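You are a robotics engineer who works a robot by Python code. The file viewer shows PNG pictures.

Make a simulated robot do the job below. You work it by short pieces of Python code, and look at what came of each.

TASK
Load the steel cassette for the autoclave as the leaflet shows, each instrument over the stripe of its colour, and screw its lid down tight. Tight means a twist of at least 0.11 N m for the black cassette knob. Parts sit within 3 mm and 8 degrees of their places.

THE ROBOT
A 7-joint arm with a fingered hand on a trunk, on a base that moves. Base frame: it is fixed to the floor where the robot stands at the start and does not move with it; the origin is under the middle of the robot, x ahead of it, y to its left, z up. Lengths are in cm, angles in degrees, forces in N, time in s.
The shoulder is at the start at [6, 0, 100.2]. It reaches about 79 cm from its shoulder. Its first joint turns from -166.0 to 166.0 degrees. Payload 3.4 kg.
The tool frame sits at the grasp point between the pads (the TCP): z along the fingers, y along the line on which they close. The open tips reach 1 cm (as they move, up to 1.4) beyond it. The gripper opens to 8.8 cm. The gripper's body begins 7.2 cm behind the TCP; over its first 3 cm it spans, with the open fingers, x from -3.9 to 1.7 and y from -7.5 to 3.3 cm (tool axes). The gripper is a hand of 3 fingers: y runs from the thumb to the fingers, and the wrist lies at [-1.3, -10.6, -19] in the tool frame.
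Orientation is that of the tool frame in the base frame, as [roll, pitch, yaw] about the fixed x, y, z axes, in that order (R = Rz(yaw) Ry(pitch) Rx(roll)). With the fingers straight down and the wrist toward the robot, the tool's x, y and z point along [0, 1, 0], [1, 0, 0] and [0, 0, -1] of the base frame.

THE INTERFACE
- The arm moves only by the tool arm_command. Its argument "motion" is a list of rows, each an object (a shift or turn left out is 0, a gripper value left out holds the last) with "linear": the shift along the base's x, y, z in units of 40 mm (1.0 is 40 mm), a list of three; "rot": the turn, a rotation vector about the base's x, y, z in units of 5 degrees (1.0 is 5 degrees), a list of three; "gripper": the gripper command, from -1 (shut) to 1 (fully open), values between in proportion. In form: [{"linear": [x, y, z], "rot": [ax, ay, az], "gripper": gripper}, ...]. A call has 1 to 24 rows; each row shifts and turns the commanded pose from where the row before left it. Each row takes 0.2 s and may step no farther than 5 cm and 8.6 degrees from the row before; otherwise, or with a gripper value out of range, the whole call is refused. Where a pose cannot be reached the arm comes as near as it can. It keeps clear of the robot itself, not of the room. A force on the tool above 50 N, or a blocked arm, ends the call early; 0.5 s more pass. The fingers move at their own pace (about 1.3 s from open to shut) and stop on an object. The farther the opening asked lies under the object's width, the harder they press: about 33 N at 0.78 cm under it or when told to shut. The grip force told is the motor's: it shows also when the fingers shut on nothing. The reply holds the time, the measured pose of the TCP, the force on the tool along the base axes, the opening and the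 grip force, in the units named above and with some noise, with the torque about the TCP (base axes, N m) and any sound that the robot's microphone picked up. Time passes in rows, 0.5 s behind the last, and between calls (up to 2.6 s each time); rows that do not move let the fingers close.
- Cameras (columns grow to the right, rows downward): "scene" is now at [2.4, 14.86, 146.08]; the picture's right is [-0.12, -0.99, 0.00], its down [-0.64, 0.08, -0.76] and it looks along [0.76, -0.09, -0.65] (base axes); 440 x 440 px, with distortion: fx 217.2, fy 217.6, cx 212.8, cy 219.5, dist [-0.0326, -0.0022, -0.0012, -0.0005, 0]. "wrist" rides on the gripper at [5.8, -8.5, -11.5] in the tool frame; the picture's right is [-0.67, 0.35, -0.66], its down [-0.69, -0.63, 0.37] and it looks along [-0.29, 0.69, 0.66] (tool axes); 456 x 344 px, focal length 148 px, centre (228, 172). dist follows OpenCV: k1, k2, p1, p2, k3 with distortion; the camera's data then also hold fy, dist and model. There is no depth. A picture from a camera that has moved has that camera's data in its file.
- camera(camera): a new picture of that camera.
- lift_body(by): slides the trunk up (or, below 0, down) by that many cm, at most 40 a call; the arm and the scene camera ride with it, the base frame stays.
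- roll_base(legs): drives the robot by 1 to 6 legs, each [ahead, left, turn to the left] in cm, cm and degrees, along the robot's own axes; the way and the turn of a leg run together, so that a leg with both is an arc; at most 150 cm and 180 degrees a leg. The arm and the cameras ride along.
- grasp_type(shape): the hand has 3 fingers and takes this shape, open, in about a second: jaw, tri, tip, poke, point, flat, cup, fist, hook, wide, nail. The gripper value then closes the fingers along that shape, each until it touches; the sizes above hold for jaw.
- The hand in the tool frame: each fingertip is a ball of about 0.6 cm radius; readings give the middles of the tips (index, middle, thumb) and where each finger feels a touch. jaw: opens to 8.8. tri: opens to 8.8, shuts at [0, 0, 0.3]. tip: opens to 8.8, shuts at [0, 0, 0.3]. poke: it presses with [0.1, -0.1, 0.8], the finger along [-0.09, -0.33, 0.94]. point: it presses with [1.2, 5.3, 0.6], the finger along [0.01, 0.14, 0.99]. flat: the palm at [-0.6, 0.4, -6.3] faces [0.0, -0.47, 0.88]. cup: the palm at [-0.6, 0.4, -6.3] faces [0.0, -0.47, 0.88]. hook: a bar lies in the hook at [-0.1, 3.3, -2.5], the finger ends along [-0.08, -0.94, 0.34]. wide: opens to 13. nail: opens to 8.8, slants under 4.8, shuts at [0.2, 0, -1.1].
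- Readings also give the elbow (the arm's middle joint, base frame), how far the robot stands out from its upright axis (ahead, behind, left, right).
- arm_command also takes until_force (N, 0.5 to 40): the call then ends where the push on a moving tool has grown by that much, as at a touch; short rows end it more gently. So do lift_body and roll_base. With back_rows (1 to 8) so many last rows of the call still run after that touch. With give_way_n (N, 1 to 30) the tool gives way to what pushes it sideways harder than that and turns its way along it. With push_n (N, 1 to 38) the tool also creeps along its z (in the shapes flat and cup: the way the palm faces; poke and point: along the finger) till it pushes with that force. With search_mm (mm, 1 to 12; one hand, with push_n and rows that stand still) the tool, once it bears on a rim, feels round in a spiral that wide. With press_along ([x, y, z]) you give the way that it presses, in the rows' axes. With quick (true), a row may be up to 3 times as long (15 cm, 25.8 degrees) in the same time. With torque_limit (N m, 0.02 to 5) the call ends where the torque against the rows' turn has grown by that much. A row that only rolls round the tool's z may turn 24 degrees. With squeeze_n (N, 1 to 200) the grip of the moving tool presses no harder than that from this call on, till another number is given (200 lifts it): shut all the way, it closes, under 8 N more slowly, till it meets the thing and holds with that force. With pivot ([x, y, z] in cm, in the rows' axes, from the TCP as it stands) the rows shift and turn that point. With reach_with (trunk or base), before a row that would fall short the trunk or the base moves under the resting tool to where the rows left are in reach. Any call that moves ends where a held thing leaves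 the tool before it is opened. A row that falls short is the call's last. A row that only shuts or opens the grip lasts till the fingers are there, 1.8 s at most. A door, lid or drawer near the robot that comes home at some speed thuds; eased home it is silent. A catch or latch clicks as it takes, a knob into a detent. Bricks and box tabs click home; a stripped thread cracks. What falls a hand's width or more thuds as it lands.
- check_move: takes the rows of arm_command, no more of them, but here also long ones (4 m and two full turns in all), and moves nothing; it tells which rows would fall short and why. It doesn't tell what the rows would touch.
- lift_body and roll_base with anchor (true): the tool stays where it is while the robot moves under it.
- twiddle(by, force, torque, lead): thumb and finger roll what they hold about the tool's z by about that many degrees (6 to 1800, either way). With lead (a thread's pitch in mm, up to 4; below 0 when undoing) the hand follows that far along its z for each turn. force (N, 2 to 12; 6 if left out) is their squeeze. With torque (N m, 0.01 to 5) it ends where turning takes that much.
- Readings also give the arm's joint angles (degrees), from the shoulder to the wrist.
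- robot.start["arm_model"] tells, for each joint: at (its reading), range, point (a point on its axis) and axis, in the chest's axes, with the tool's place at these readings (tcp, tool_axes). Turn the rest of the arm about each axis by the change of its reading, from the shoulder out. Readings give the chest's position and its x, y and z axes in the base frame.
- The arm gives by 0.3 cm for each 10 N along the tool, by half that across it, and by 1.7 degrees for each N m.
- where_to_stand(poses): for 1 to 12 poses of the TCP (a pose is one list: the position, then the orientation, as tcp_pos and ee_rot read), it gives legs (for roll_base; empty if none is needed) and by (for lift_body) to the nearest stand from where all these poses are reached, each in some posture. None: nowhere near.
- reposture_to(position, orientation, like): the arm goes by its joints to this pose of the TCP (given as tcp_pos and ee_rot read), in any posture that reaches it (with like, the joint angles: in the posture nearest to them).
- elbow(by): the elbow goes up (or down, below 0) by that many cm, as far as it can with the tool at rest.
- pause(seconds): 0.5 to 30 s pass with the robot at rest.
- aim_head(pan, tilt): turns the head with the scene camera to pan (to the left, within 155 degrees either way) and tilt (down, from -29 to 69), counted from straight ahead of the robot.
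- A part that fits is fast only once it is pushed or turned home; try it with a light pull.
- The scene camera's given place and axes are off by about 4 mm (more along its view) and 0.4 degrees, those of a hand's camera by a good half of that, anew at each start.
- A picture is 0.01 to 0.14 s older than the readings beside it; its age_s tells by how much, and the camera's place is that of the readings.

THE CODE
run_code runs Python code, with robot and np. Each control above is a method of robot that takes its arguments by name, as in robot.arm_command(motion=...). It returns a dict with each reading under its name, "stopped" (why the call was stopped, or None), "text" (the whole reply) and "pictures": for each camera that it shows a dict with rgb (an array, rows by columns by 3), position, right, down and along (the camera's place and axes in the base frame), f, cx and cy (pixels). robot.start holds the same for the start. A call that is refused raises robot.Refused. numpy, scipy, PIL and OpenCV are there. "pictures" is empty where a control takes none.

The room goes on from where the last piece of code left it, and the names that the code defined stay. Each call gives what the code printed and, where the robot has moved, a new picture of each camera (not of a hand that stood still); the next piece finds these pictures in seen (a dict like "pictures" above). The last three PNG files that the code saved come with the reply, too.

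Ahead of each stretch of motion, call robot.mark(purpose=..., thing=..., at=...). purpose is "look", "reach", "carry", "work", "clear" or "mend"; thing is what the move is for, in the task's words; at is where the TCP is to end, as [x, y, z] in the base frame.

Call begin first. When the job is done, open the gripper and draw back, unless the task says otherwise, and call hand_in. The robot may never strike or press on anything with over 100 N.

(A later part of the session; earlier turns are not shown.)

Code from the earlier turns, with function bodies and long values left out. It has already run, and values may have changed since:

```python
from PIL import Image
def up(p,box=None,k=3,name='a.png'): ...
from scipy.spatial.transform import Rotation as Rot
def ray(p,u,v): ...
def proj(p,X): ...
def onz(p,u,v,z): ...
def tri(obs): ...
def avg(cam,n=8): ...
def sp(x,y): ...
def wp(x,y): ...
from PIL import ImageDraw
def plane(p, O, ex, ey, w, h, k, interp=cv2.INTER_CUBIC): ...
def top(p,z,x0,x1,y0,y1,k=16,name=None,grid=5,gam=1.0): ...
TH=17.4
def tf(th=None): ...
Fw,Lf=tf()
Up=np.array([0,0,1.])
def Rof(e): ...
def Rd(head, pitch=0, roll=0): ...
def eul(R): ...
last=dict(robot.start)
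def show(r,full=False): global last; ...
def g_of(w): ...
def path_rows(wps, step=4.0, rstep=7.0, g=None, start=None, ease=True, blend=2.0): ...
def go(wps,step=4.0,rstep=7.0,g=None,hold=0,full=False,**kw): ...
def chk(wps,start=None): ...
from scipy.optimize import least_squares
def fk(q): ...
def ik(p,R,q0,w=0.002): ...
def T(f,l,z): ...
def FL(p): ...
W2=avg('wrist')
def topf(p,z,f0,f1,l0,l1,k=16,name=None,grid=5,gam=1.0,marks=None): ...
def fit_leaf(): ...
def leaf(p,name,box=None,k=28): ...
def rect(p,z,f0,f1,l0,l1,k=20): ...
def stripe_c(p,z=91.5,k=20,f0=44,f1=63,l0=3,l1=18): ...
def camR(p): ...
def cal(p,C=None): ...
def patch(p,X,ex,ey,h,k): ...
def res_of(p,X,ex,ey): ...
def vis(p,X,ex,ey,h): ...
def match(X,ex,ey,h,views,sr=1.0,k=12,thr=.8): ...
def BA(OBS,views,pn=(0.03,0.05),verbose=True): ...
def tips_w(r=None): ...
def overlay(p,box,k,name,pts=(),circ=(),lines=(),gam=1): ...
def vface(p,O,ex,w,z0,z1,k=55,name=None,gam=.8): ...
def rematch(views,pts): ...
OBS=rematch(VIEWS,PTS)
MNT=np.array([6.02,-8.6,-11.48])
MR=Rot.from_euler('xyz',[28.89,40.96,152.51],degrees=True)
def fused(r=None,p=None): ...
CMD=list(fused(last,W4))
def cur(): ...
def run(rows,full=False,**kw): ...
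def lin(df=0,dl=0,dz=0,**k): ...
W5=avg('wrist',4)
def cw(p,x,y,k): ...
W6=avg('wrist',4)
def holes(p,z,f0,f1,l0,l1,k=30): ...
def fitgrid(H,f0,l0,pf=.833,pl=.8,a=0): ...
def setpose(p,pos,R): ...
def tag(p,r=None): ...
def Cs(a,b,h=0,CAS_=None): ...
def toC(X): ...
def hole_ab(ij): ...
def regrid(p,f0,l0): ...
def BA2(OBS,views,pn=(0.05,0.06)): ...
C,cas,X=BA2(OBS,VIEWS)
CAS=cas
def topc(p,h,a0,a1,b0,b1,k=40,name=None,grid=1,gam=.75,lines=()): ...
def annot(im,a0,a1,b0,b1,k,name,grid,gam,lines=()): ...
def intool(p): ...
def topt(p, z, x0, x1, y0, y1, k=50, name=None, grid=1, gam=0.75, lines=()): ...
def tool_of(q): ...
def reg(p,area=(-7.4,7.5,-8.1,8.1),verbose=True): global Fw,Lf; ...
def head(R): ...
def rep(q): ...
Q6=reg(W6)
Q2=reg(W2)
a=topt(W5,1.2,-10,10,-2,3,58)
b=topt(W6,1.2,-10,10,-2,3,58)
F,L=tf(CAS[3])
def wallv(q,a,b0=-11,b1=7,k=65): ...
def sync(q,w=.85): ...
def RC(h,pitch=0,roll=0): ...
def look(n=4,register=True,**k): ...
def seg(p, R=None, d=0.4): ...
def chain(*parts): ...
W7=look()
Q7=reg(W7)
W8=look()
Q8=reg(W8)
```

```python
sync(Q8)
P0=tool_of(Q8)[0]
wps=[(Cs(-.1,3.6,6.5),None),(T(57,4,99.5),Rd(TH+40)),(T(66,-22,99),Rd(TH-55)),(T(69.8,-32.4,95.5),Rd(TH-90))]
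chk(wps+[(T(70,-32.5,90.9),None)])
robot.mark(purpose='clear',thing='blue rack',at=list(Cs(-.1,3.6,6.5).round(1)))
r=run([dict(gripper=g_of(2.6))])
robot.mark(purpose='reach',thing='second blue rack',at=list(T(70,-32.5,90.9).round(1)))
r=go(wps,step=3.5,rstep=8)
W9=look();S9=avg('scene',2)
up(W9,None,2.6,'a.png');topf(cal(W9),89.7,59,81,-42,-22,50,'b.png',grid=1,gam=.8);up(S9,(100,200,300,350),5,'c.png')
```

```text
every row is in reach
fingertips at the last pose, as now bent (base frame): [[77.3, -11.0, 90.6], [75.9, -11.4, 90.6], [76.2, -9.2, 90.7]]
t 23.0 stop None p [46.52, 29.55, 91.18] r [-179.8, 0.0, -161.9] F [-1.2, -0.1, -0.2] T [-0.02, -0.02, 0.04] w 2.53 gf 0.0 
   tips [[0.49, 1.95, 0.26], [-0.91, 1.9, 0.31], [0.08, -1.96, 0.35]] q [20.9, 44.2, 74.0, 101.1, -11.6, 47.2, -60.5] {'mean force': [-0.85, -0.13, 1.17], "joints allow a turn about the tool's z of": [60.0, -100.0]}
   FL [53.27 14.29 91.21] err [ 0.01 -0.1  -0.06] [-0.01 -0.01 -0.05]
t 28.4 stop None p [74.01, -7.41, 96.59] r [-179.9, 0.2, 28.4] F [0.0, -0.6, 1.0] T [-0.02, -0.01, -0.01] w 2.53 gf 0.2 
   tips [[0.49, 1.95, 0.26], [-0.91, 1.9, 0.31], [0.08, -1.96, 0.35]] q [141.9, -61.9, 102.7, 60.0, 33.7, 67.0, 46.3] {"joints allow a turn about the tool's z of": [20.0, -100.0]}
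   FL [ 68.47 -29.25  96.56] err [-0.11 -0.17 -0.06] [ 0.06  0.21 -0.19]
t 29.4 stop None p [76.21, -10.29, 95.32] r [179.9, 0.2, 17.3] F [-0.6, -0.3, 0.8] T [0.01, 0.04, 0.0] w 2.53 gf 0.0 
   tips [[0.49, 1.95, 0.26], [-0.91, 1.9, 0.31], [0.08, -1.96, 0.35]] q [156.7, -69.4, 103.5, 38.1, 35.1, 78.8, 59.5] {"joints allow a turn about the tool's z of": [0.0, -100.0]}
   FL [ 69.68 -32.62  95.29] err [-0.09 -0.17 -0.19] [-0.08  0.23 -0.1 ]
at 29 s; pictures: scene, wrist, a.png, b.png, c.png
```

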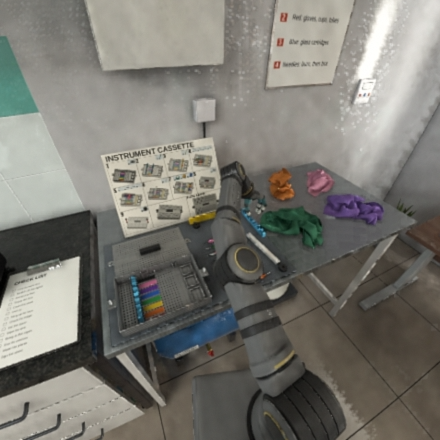

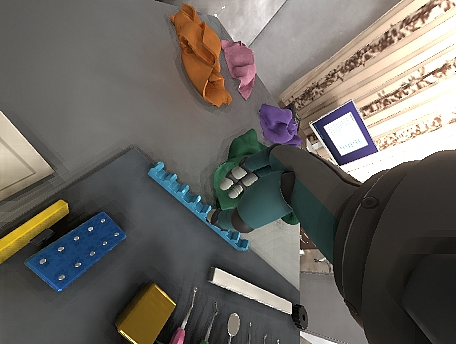

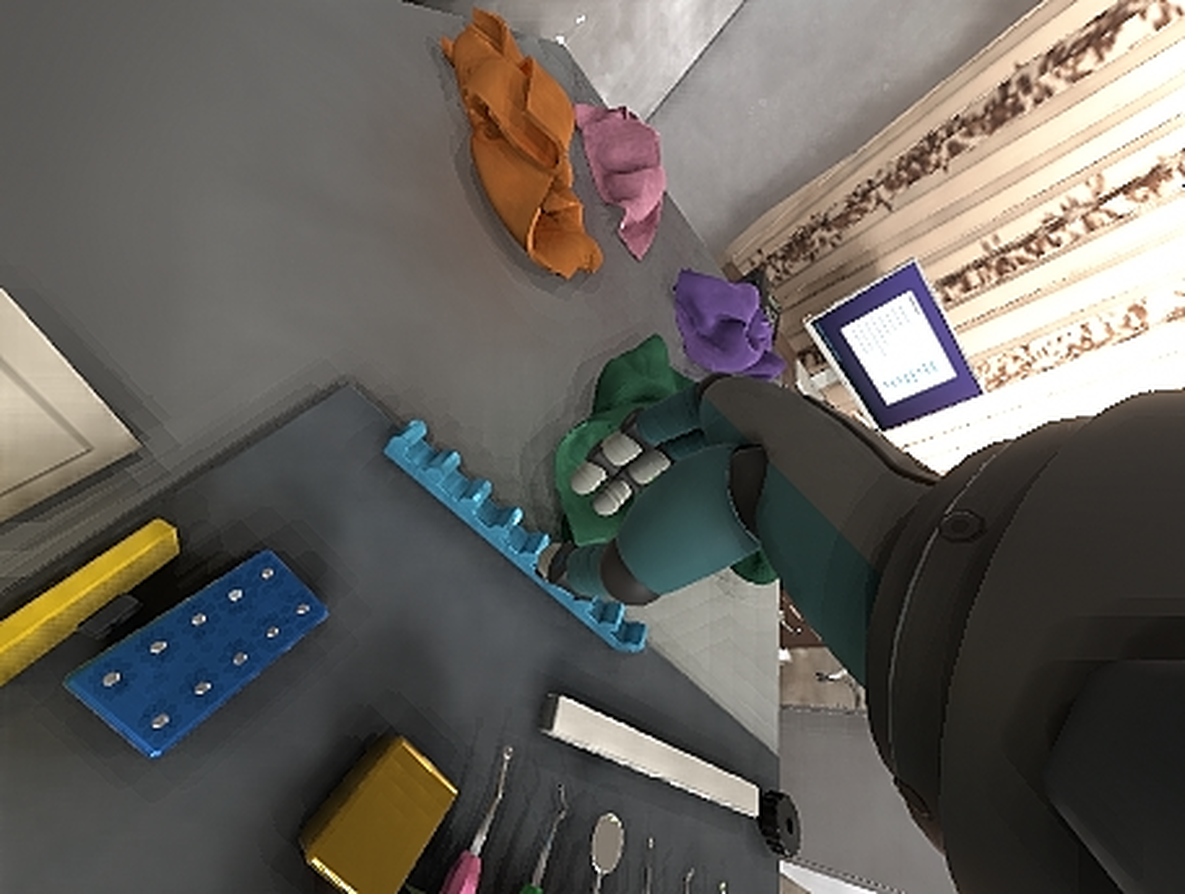

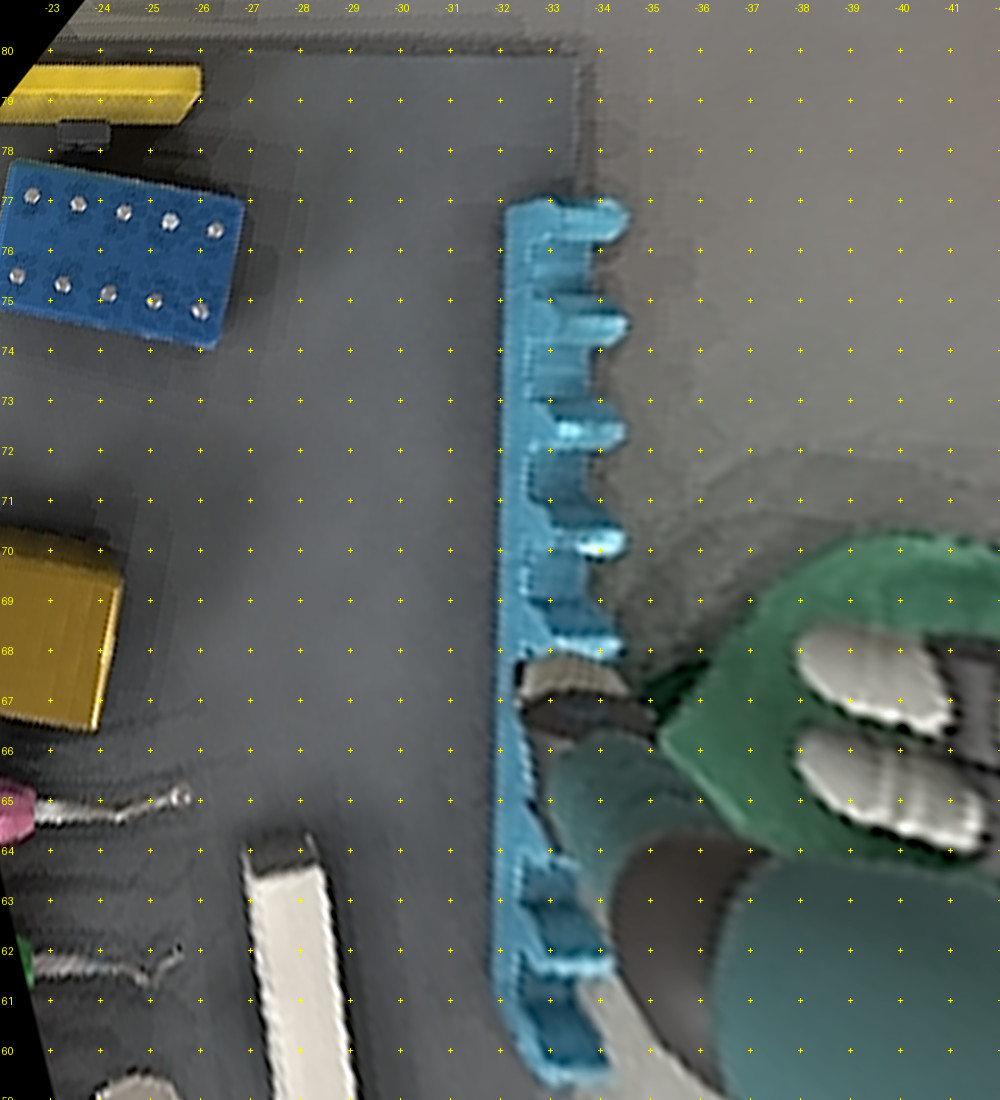

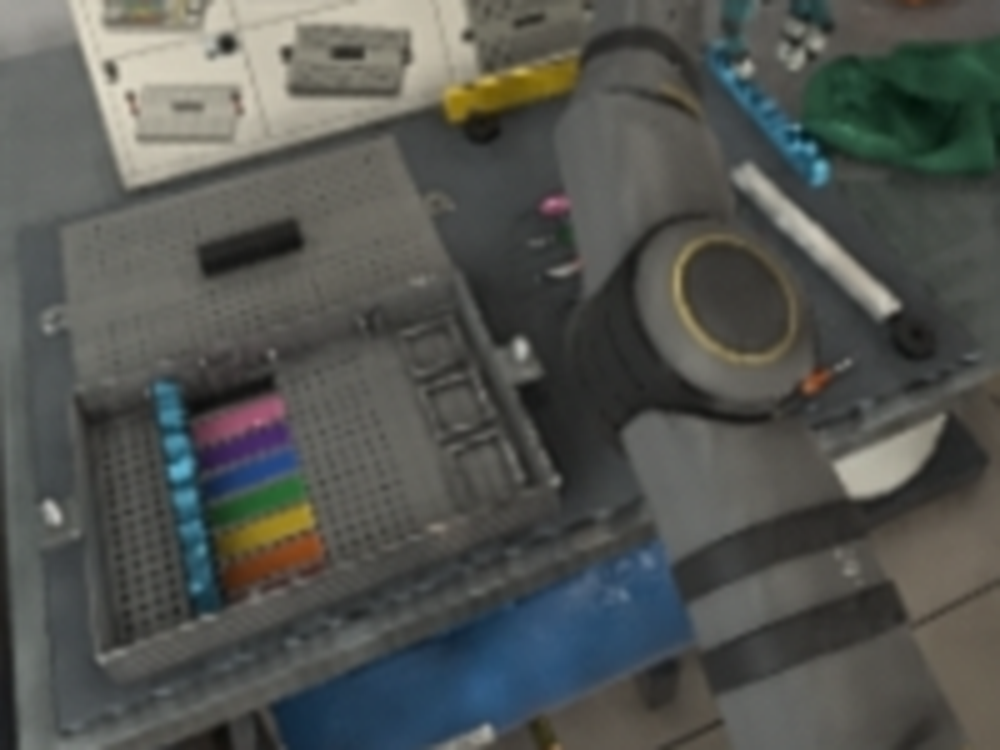

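```python
sync(cal(W9),.7)
wp=[(T(69.15,-32.56,93.3),Rd(TH-89.8)),(T(69.15,-32.56,90.9),None)]
chk(wp+[(T(68,-32,96),None),(T(60,-14,99),None),(Cs(0,-3.6,6.5),RC(-88.8)),(Cs(0,-3.6,1.2),None)])
rows=chain((wp[0][0],wp[0][1],1.0),(wp[1][0],None,.7));rows[0]['gripper']=g_of(2.1)
r=run(rows)
print(last['elbow'])
W10=look();topf(cal(W10),89.7,59,81,-42,-22,50,'b.png',grid=1,gam=.8,marks=[FL(t) for t in tips_w()]);up(W10,(100,100,330,330),5,'a.png')
```

```text
every row is in reach
fingertips at the last pose, as now bent (base frame): [[49.9, 21.1, 91.1], [48.6, 20.7, 91.1], [48.2, 24.7, 91.1]]
t 31.4 stop None p [75.78, -10.43, 91.09] r [179.9, 0.2, 17.4] F [0.6, 0.2, 0.4] T [0.01, -0.02, 0.02] w 2.08 gf 0.1 
   tips [[0.55, 1.69, 0.36], [-0.87, 1.65, 0.31], [0.03, -1.79, 0.32]] q [151.6, -71.7, 104.0, 48.6, 36.0, 71.3, 58.9] {"joints allow a turn about the tool's z of": [10.0, -100.0]}
   FL [ 69.24 -32.62  91.  ] err [ 0.09 -0.06  0.1 ] [-0.06  0.24 -0.2 ]
[40.99, 6.0, 107.66]
at 31 s; pictures: scene, wrist, b.png, a.png
```

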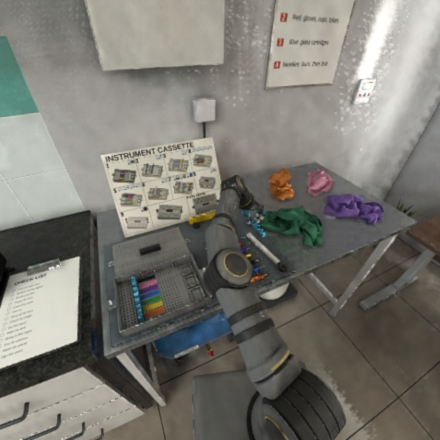

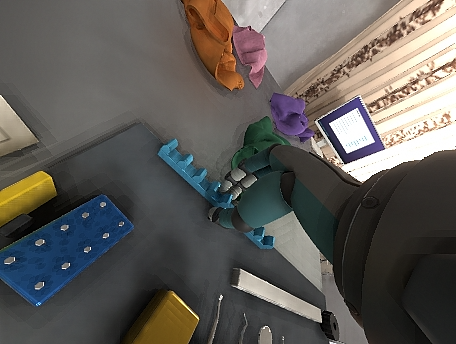

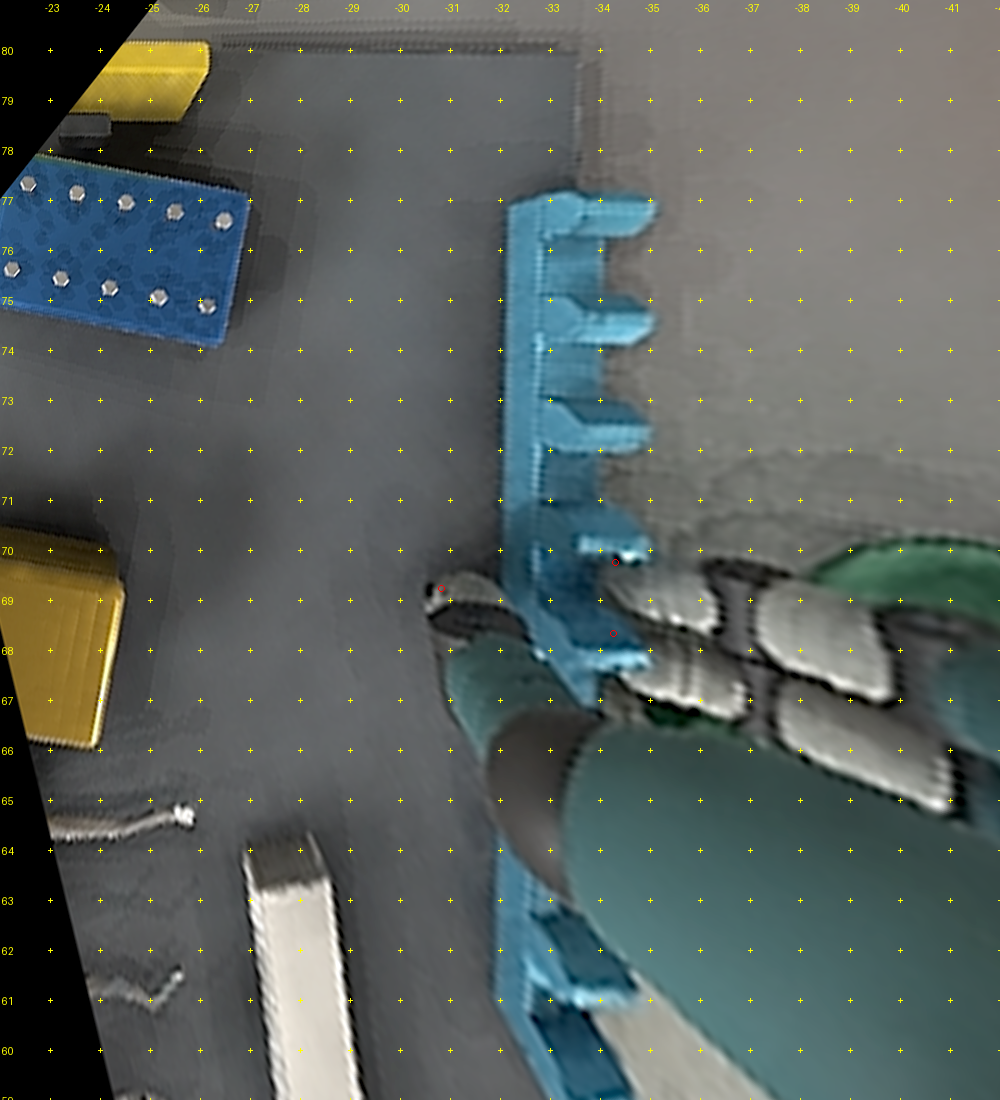

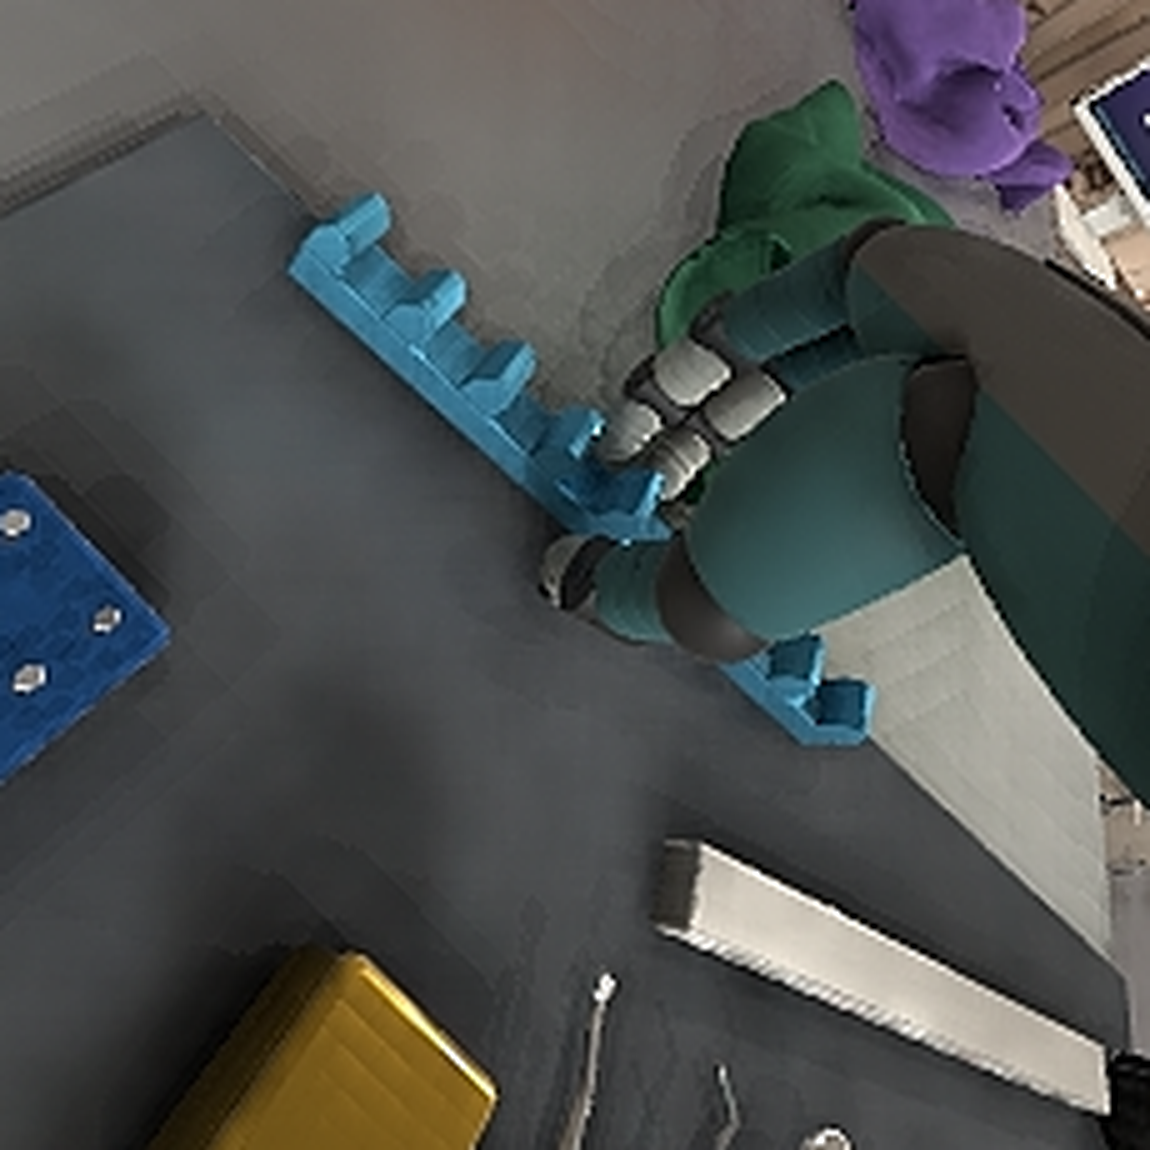

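```python
r=run([lin(dz=-.07,df=-.05),dict(gripper=-1)],squeeze_n=14)
W11=look(2)
robot.mark(purpose='carry',thing='second blue rack',at=list(Cs(0,-3.6,1.2).round(1)))
r=go([(T(69,-32.4,94),None),(T(66.5,-29,98),None),(T(55,3,99),RC(-89)),(Cs(0,-3.6,6.0),RC(-88.8))],step=3.6)
print(last['elbow'])
W12=look();Q12=reg(W12);rep(Q12)
a=topt(W11,1.2,-10,10,-2,3,58);b=topt(W12,1.2,-10,10,-2,3,58)
Image.fromarray(np.vstack([a,b])).save('a.png');topc(Q12,0,-10,10,-18,8,45,'b.png')
```

```text
t 32.8 stop None p [75.79, -10.42, 91.07] r [179.9, 0.2, 17.4] F [0.1, 0.1, 0.2] T [0.01, -0.04, -0.01] w 0.69 gf 13.8 
   tips [[0.53, 0.74, 0.38], [-0.85, 0.81, 0.26], [-0.01, -1.15, 0.23]] q [151.6, -71.7, 104.0, 48.5, 36.0, 71.3, 59.0] {'touch': [[0.48, 0.37, 0.42], [-0.93, 0.34, 0.25], [-0.03, -0.83, 0.18]], "joints allow a turn about the tool's z of": [10.0, -100.0]}
   FL [ 69.28 -32.6   91.01] err [ 0.15 -0.03  0.15] [-0.08  0.19 -0.2 ]
t 36.3 stop None p [48.72, 22.72, 96.2] r [179.9, 0.1, 18.0] F [-0.4, 0.4, -0.2] T [-0.03, 0.01, 0.02] w 0.6 gf 13.6 
   tips [[0.41, 0.76, 0.37], [-0.85, 0.81, 0.26], [-0.01, -1.15, 0.23]] q [77.1, -65.7, 86.7, 85.3, 28.8, 92.7, 85.2] {'touch': [[0.38, 0.38, 0.4], [-0.91, 0.42, 0.33], [0.03, -0.78, 0.18]], "joints allow a turn about the tool's z of": [40.0, -20.0]}
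   FL [53.3   7.04 96.2 ] err [-0.03 -0.12  0.14] [-0.15  0.11 -0.13]
[15.6, 21.16, 111.14]
reg n 63 shift C [ 0.07 -0.05 -0.13] rot [0.03 0.02 0.02] res 0.07
tool in C [-0.08 -3.71  6.1 ] head -88.91 tilt [-0.07 -0.25] | cmd [-0.01 -3.63  6.04] -88.8
at 36 s; pictures: scene, wrist, a.png, b.png
```

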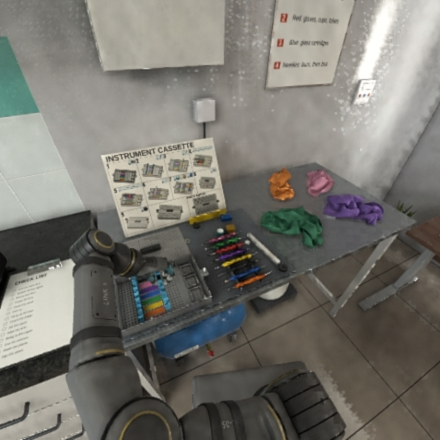

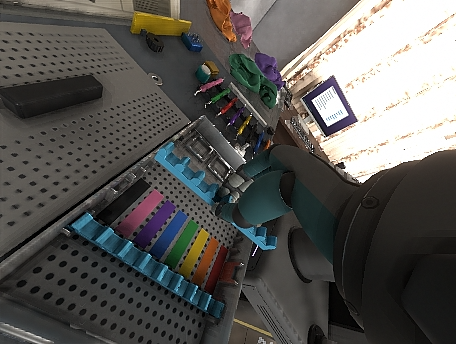

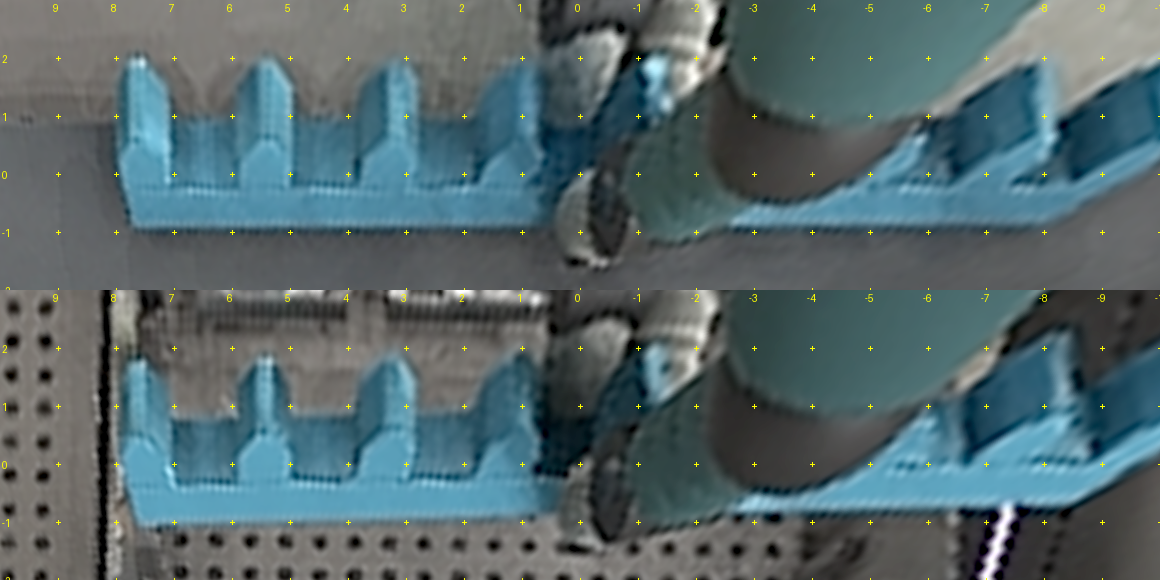

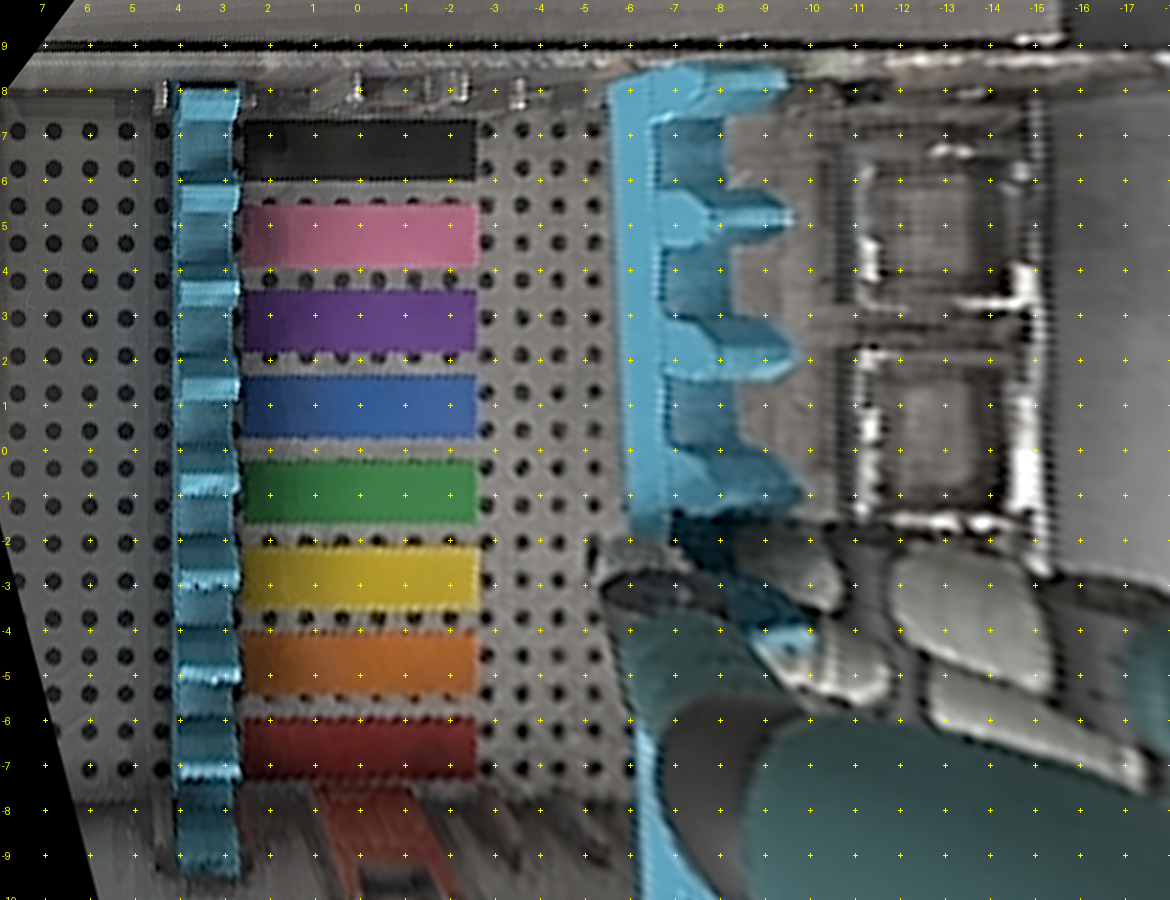

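```python
sync(Q12)
r=run(chain((Cs(.15,-3.82,5.2),RC(-90.2,0,2.0),.45),(Cs(.15,-3.82,1.9),None,.45),(Cs(.15,-3.82,.8),None,.2)),until_force=6)
print(last['elbow'])
W13=look();Q13=reg(W13);rep(Q13)
up(W13,(40,80,330,344),4,'a.png');topc(Q13,0,-10,10,-12,8,50,'b.png')
```

```text
t 40.4 stop stopped in row 17: the force on the tool changed by as much as was asked; the commanded pose now lies on the row's line, as far along as the tool got p [48.96, 22.76, 91.32] r [-179.9, -2.0, 17.1] F [1.7, 0.0, 1.4] T [-0.02, -0.03, -0.02] w 0.65 gf 13.9 
   tips [[0.41, 0.83, 0.4], [-1.03, 0.94, 0.32], [0.01, -1.18, 0.18]] q [75.7, -66.8, 92.3, 90.6, 29.9, 85.1, 90.7] {'touch': [[0.41, 0.57, 0.47], [-0.91, 0.44, 0.31], [0.01, -0.63, 0.14]], "joints allow a turn about the tool's z of": [80.0, -20.0], 'stopped in row 17': "the force on the tool changed by as much as was asked; the commanded pose now lies on the row's line, as far along as the tool got"}
   FL [53.58  6.97 91.38] err [0.1  0.02 0.53] [0.1  0.01 0.32]
[14.83, 21.08, 110.33]
reg n 39 shift C [-0.03 -0.03 -0.03] rot [-0.04 -0.04  0.03] res 0.05
tool in C [ 0.14 -3.8   1.24] head -89.87 tilt [2.05 0.16] | cmd [ 0.25 -3.8   1.33] -90.2
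at 40 s; pictures: scene, wrist, a.png, b.png
```

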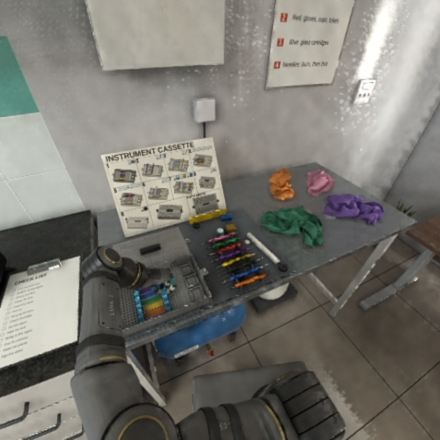

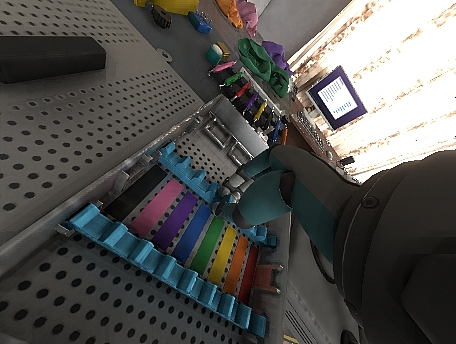

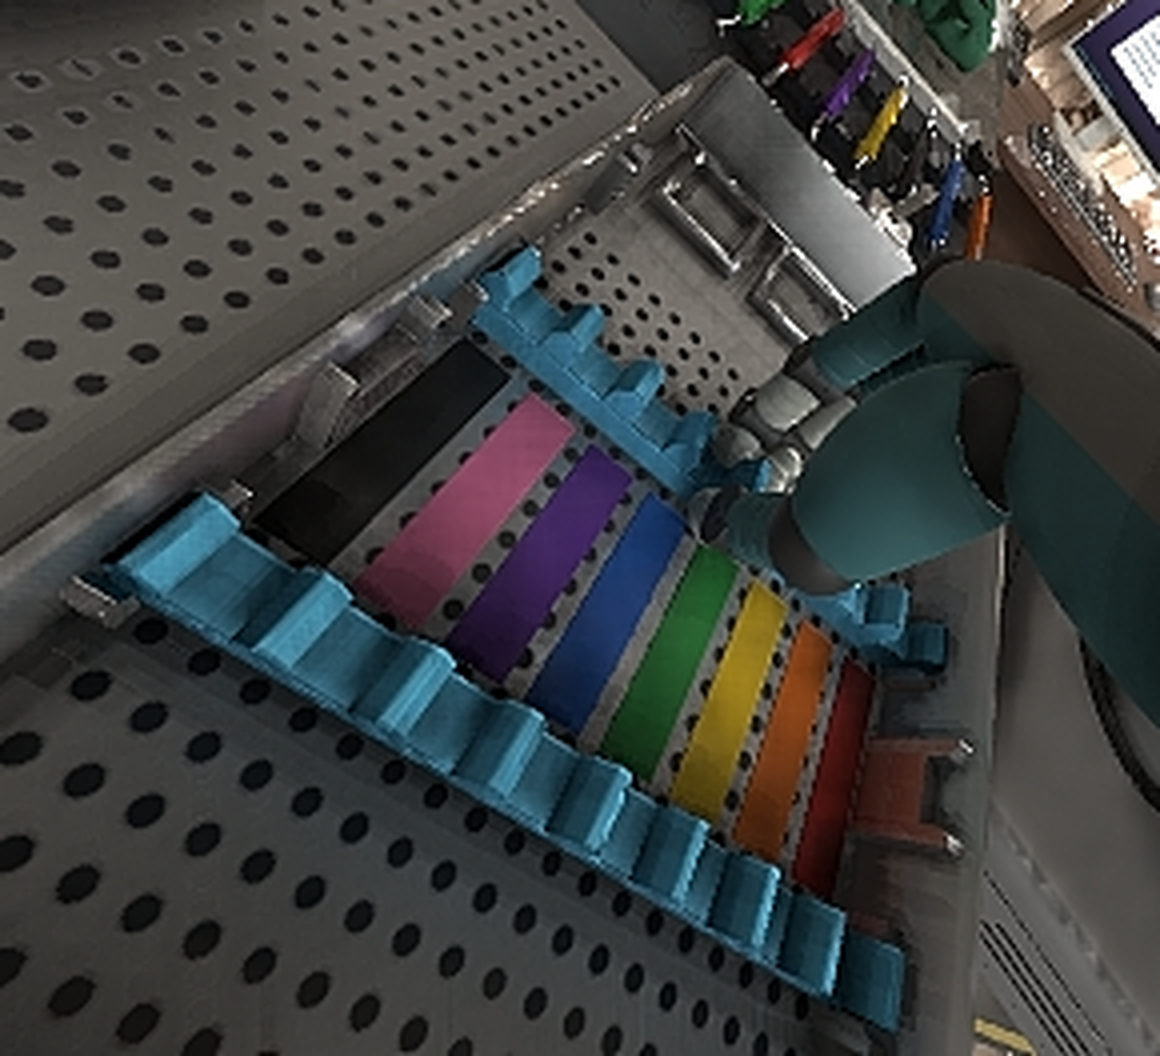

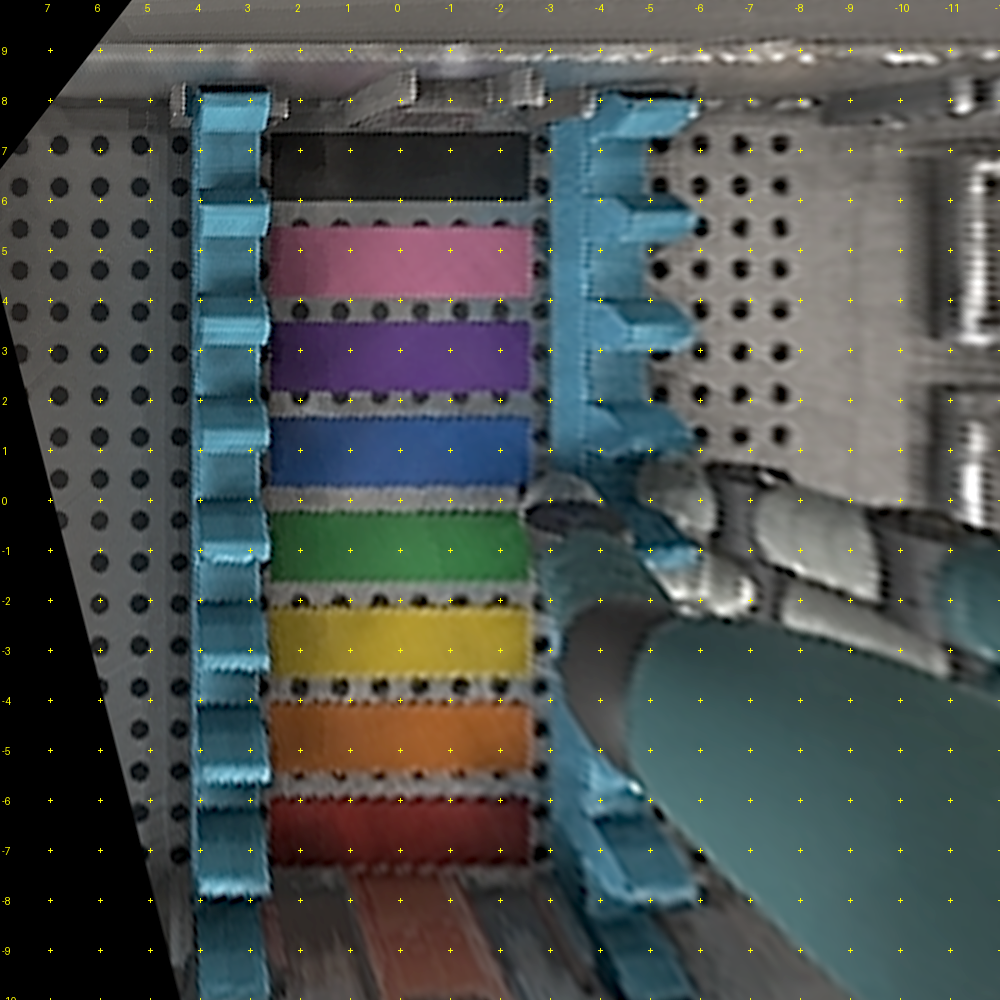

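```python
sync(Q13)
wps=[(Cs(.15,-3.8,6.5),RC(-90)),(T(59,0,99.5),Rd(TH-62)),(T(73,-15,98),Rd(TH-8)),(T(78.6,-17.6,95.3),Rd(TH+.5))]
chk(wps+[(T(78.8,-17.6,92.2),None),(T(78.6,-17.6,96),None),(T(72,-14,99),Rd(TH+12)),(T(57,0,99),Rd(TH+80)),(Cs(0,-9.1,7),RC(90)),(Cs(0,-9.1,2.5),None)])
robot.mark(purpose='clear',thing='second blue rack',at=list(Cs(.15,-3.8,6.5).round(1)))
r=run([dict(gripper=g_of(2.2))])
robot.mark(purpose='reach',thing='yellow divider',at=list(T(78.8,-17.6,92.2).round(1)))
r=go(wps,step=3.5,rstep=7.5);print(last['elbow'])
W14=look();S14=avg('scene',2)
up(W14,None,2.6,'a.png');topf(cal(W14),89.7,68,86,-29,-6,50,'b.png',grid=1,gam=.8);leaf(cal(W14),'c.png',(19,3,41,21),55)
```

```text
every row is in reach
fingertips at the last pose, as now bent (base frame): [[49.8, 18.3, 92.2], [51.1, 18.8, 92.3], [50.8, 16.6, 92.4]]
t 41.6 stop None p [48.91, 22.77, 91.28] r [-179.8, -2.0, 17.0] F [0.5, -0.6, -1.2] T [0.04, -0.01, 0.03] w 2.4 gf 0.1 
   tips [[0.43, 1.81, 0.31], [-0.9, 1.62, 0.31], [-0.01, -1.77, 0.16]] q [75.6, -66.8, 92.3, 90.7, 30.0, 85.1, 90.8] {'mean force': [0.83, -0.35, 0.83], "joints allow a turn about the tool's z of": [80.0, -10.0]}
   FL [53.53  7.   91.35] err [0.04 0.05 0.04] [ 0.06  0.05 -0.05]
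t 45.4 stop None p [80.11, 6.76, 95.32] r [-179.8, -0.1, 107.6] F [0.5, 0.7, 0.6] T [0.01, 0.0, -0.01] w 2.38 gf 0.0 
   tips [[0.52, 1.71, 0.31], [-0.9, 1.62, 0.31], [-0.01, -1.77, 0.16]] q [152.8, -58.5, 125.1, 47.4, 63.5, 57.6, -33.2] {"joints allow a turn about the tool's z of": [50.0, -20.0]}
   FL [ 78.46 -17.54  95.3 ] err [-0.14  0.06  0.  ] [ 0.11  0.23 -0.25]
[39.61, 5.03, 112.16]
at 45 s; pictures: scene, wrist, a.png, b.png, c.png
```

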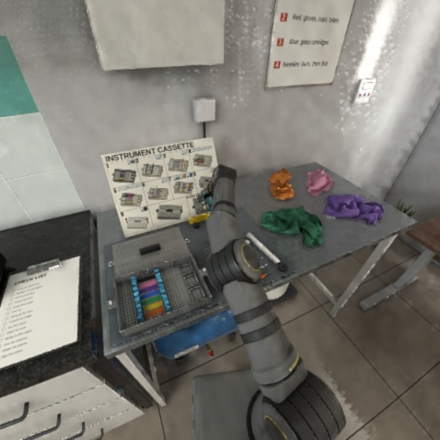

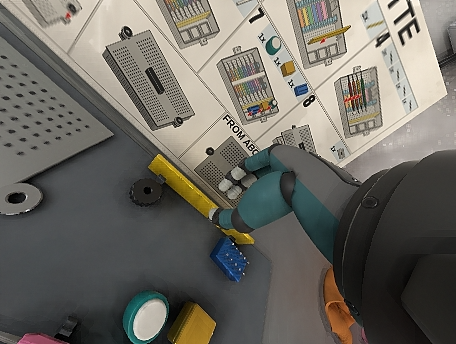

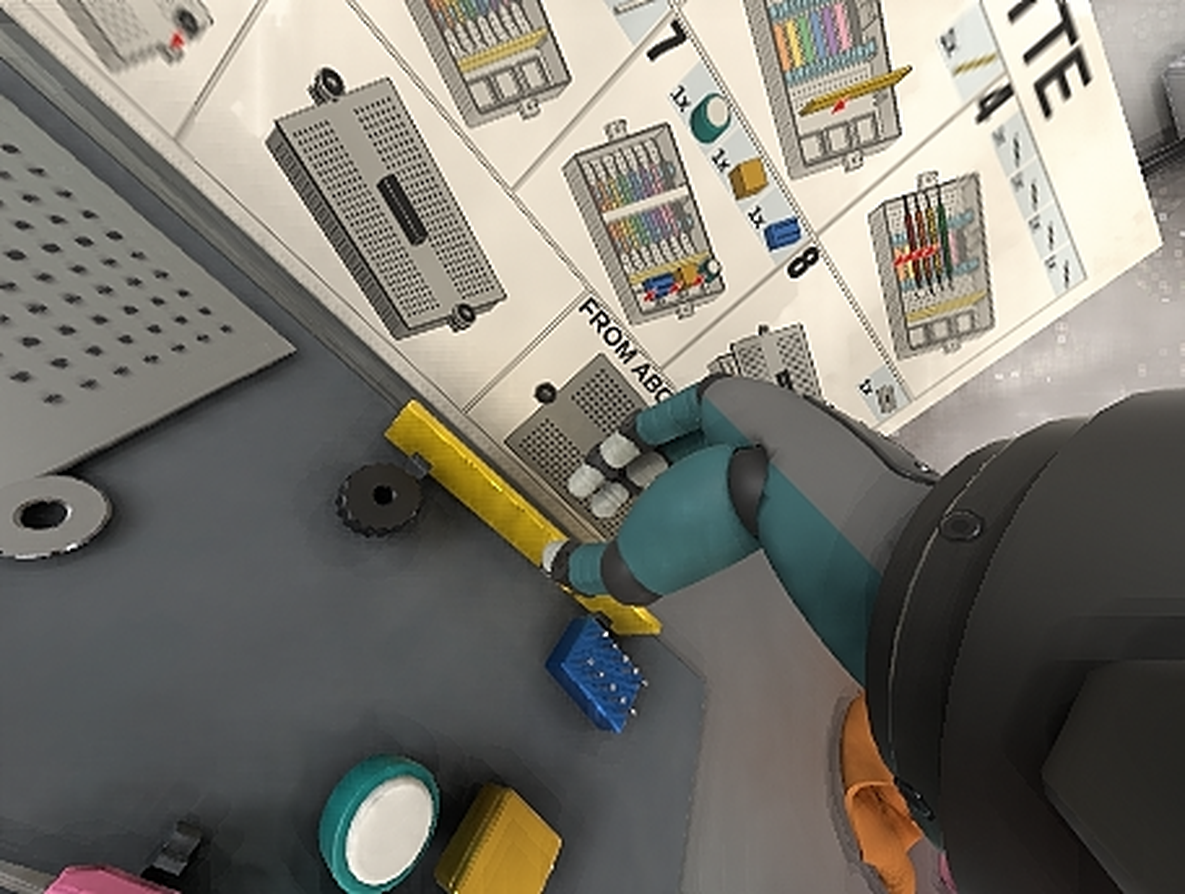

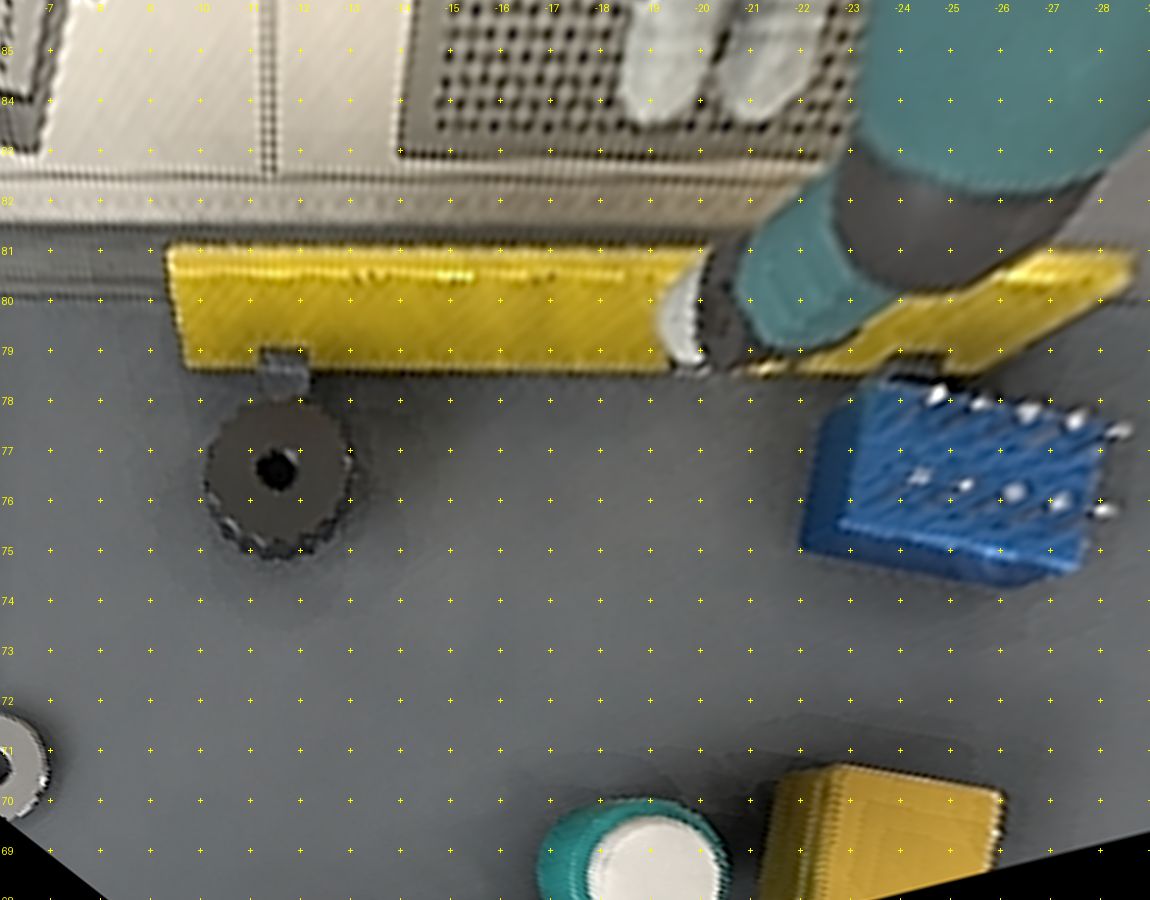

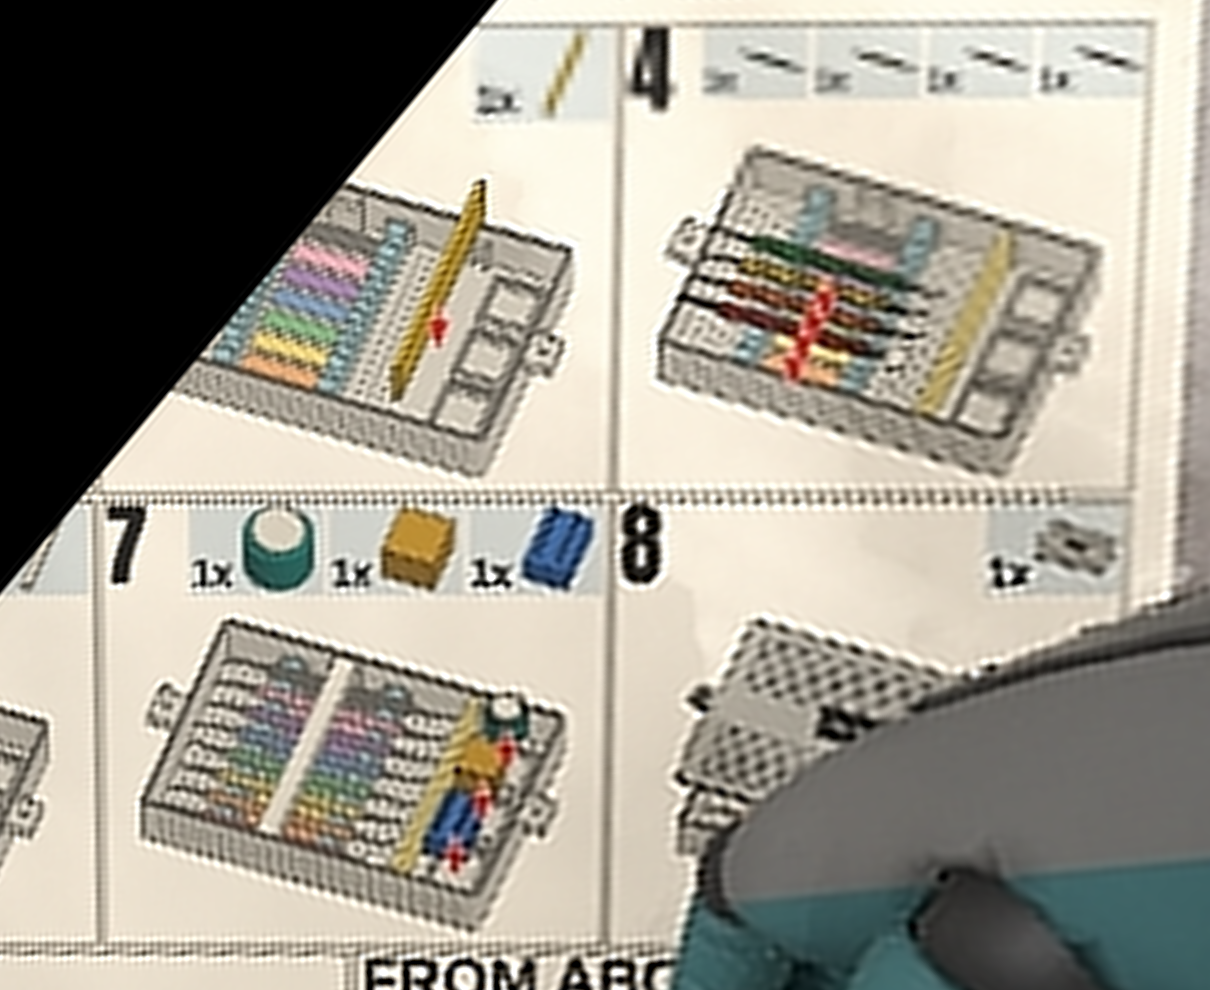

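```python
sync(cal(W14),.7)
r=run(chain((T(78.82,-17.55,93.6),Rd(TH-.4),.9),(T(78.82,-17.55,92.2),None,.7))+[{},dict(gripper=-1)],squeeze_n=14)
W15=look(2);zt=fused(last,W15)[0][2]-89.67;print(zt)
topt(W15,zt,-12,10,-2,4,52,'a.png');up(W15,(100,80,330,310),4.5,'b.png')
```

```text
t 48.2 stop None p [80.69, 6.92, 92.24] r [-179.7, -0.1, 107.1] F [0.0, -0.2, -0.2] T [-0.03, -0.03, 0.02] w 0.14 gf 13.6 
   tips [[0.47, 0.33, 0.23], [-0.92, 0.56, 0.26], [0.02, -0.78, 0.15]] q [151.2, -62.4, 121.9, 49.3, 69.3, 55.4, -35.3] {'mean force': [0.03, 0.19, -0.03], 'touch': [[0.48, 0.1, 0.29], [-0.98, 0.11, 0.36], [-0.01, -0.35, 0.18]], "joints allow a turn about the tool's z of": [50.0, -20.0]}
   FL [ 79.03 -17.49  92.28] err [0.21 0.06 0.08] [0.11 0.26 0.1 ]
2.58678686417511
at 48 s; pictures: scene, wrist, a.png, b.png
```

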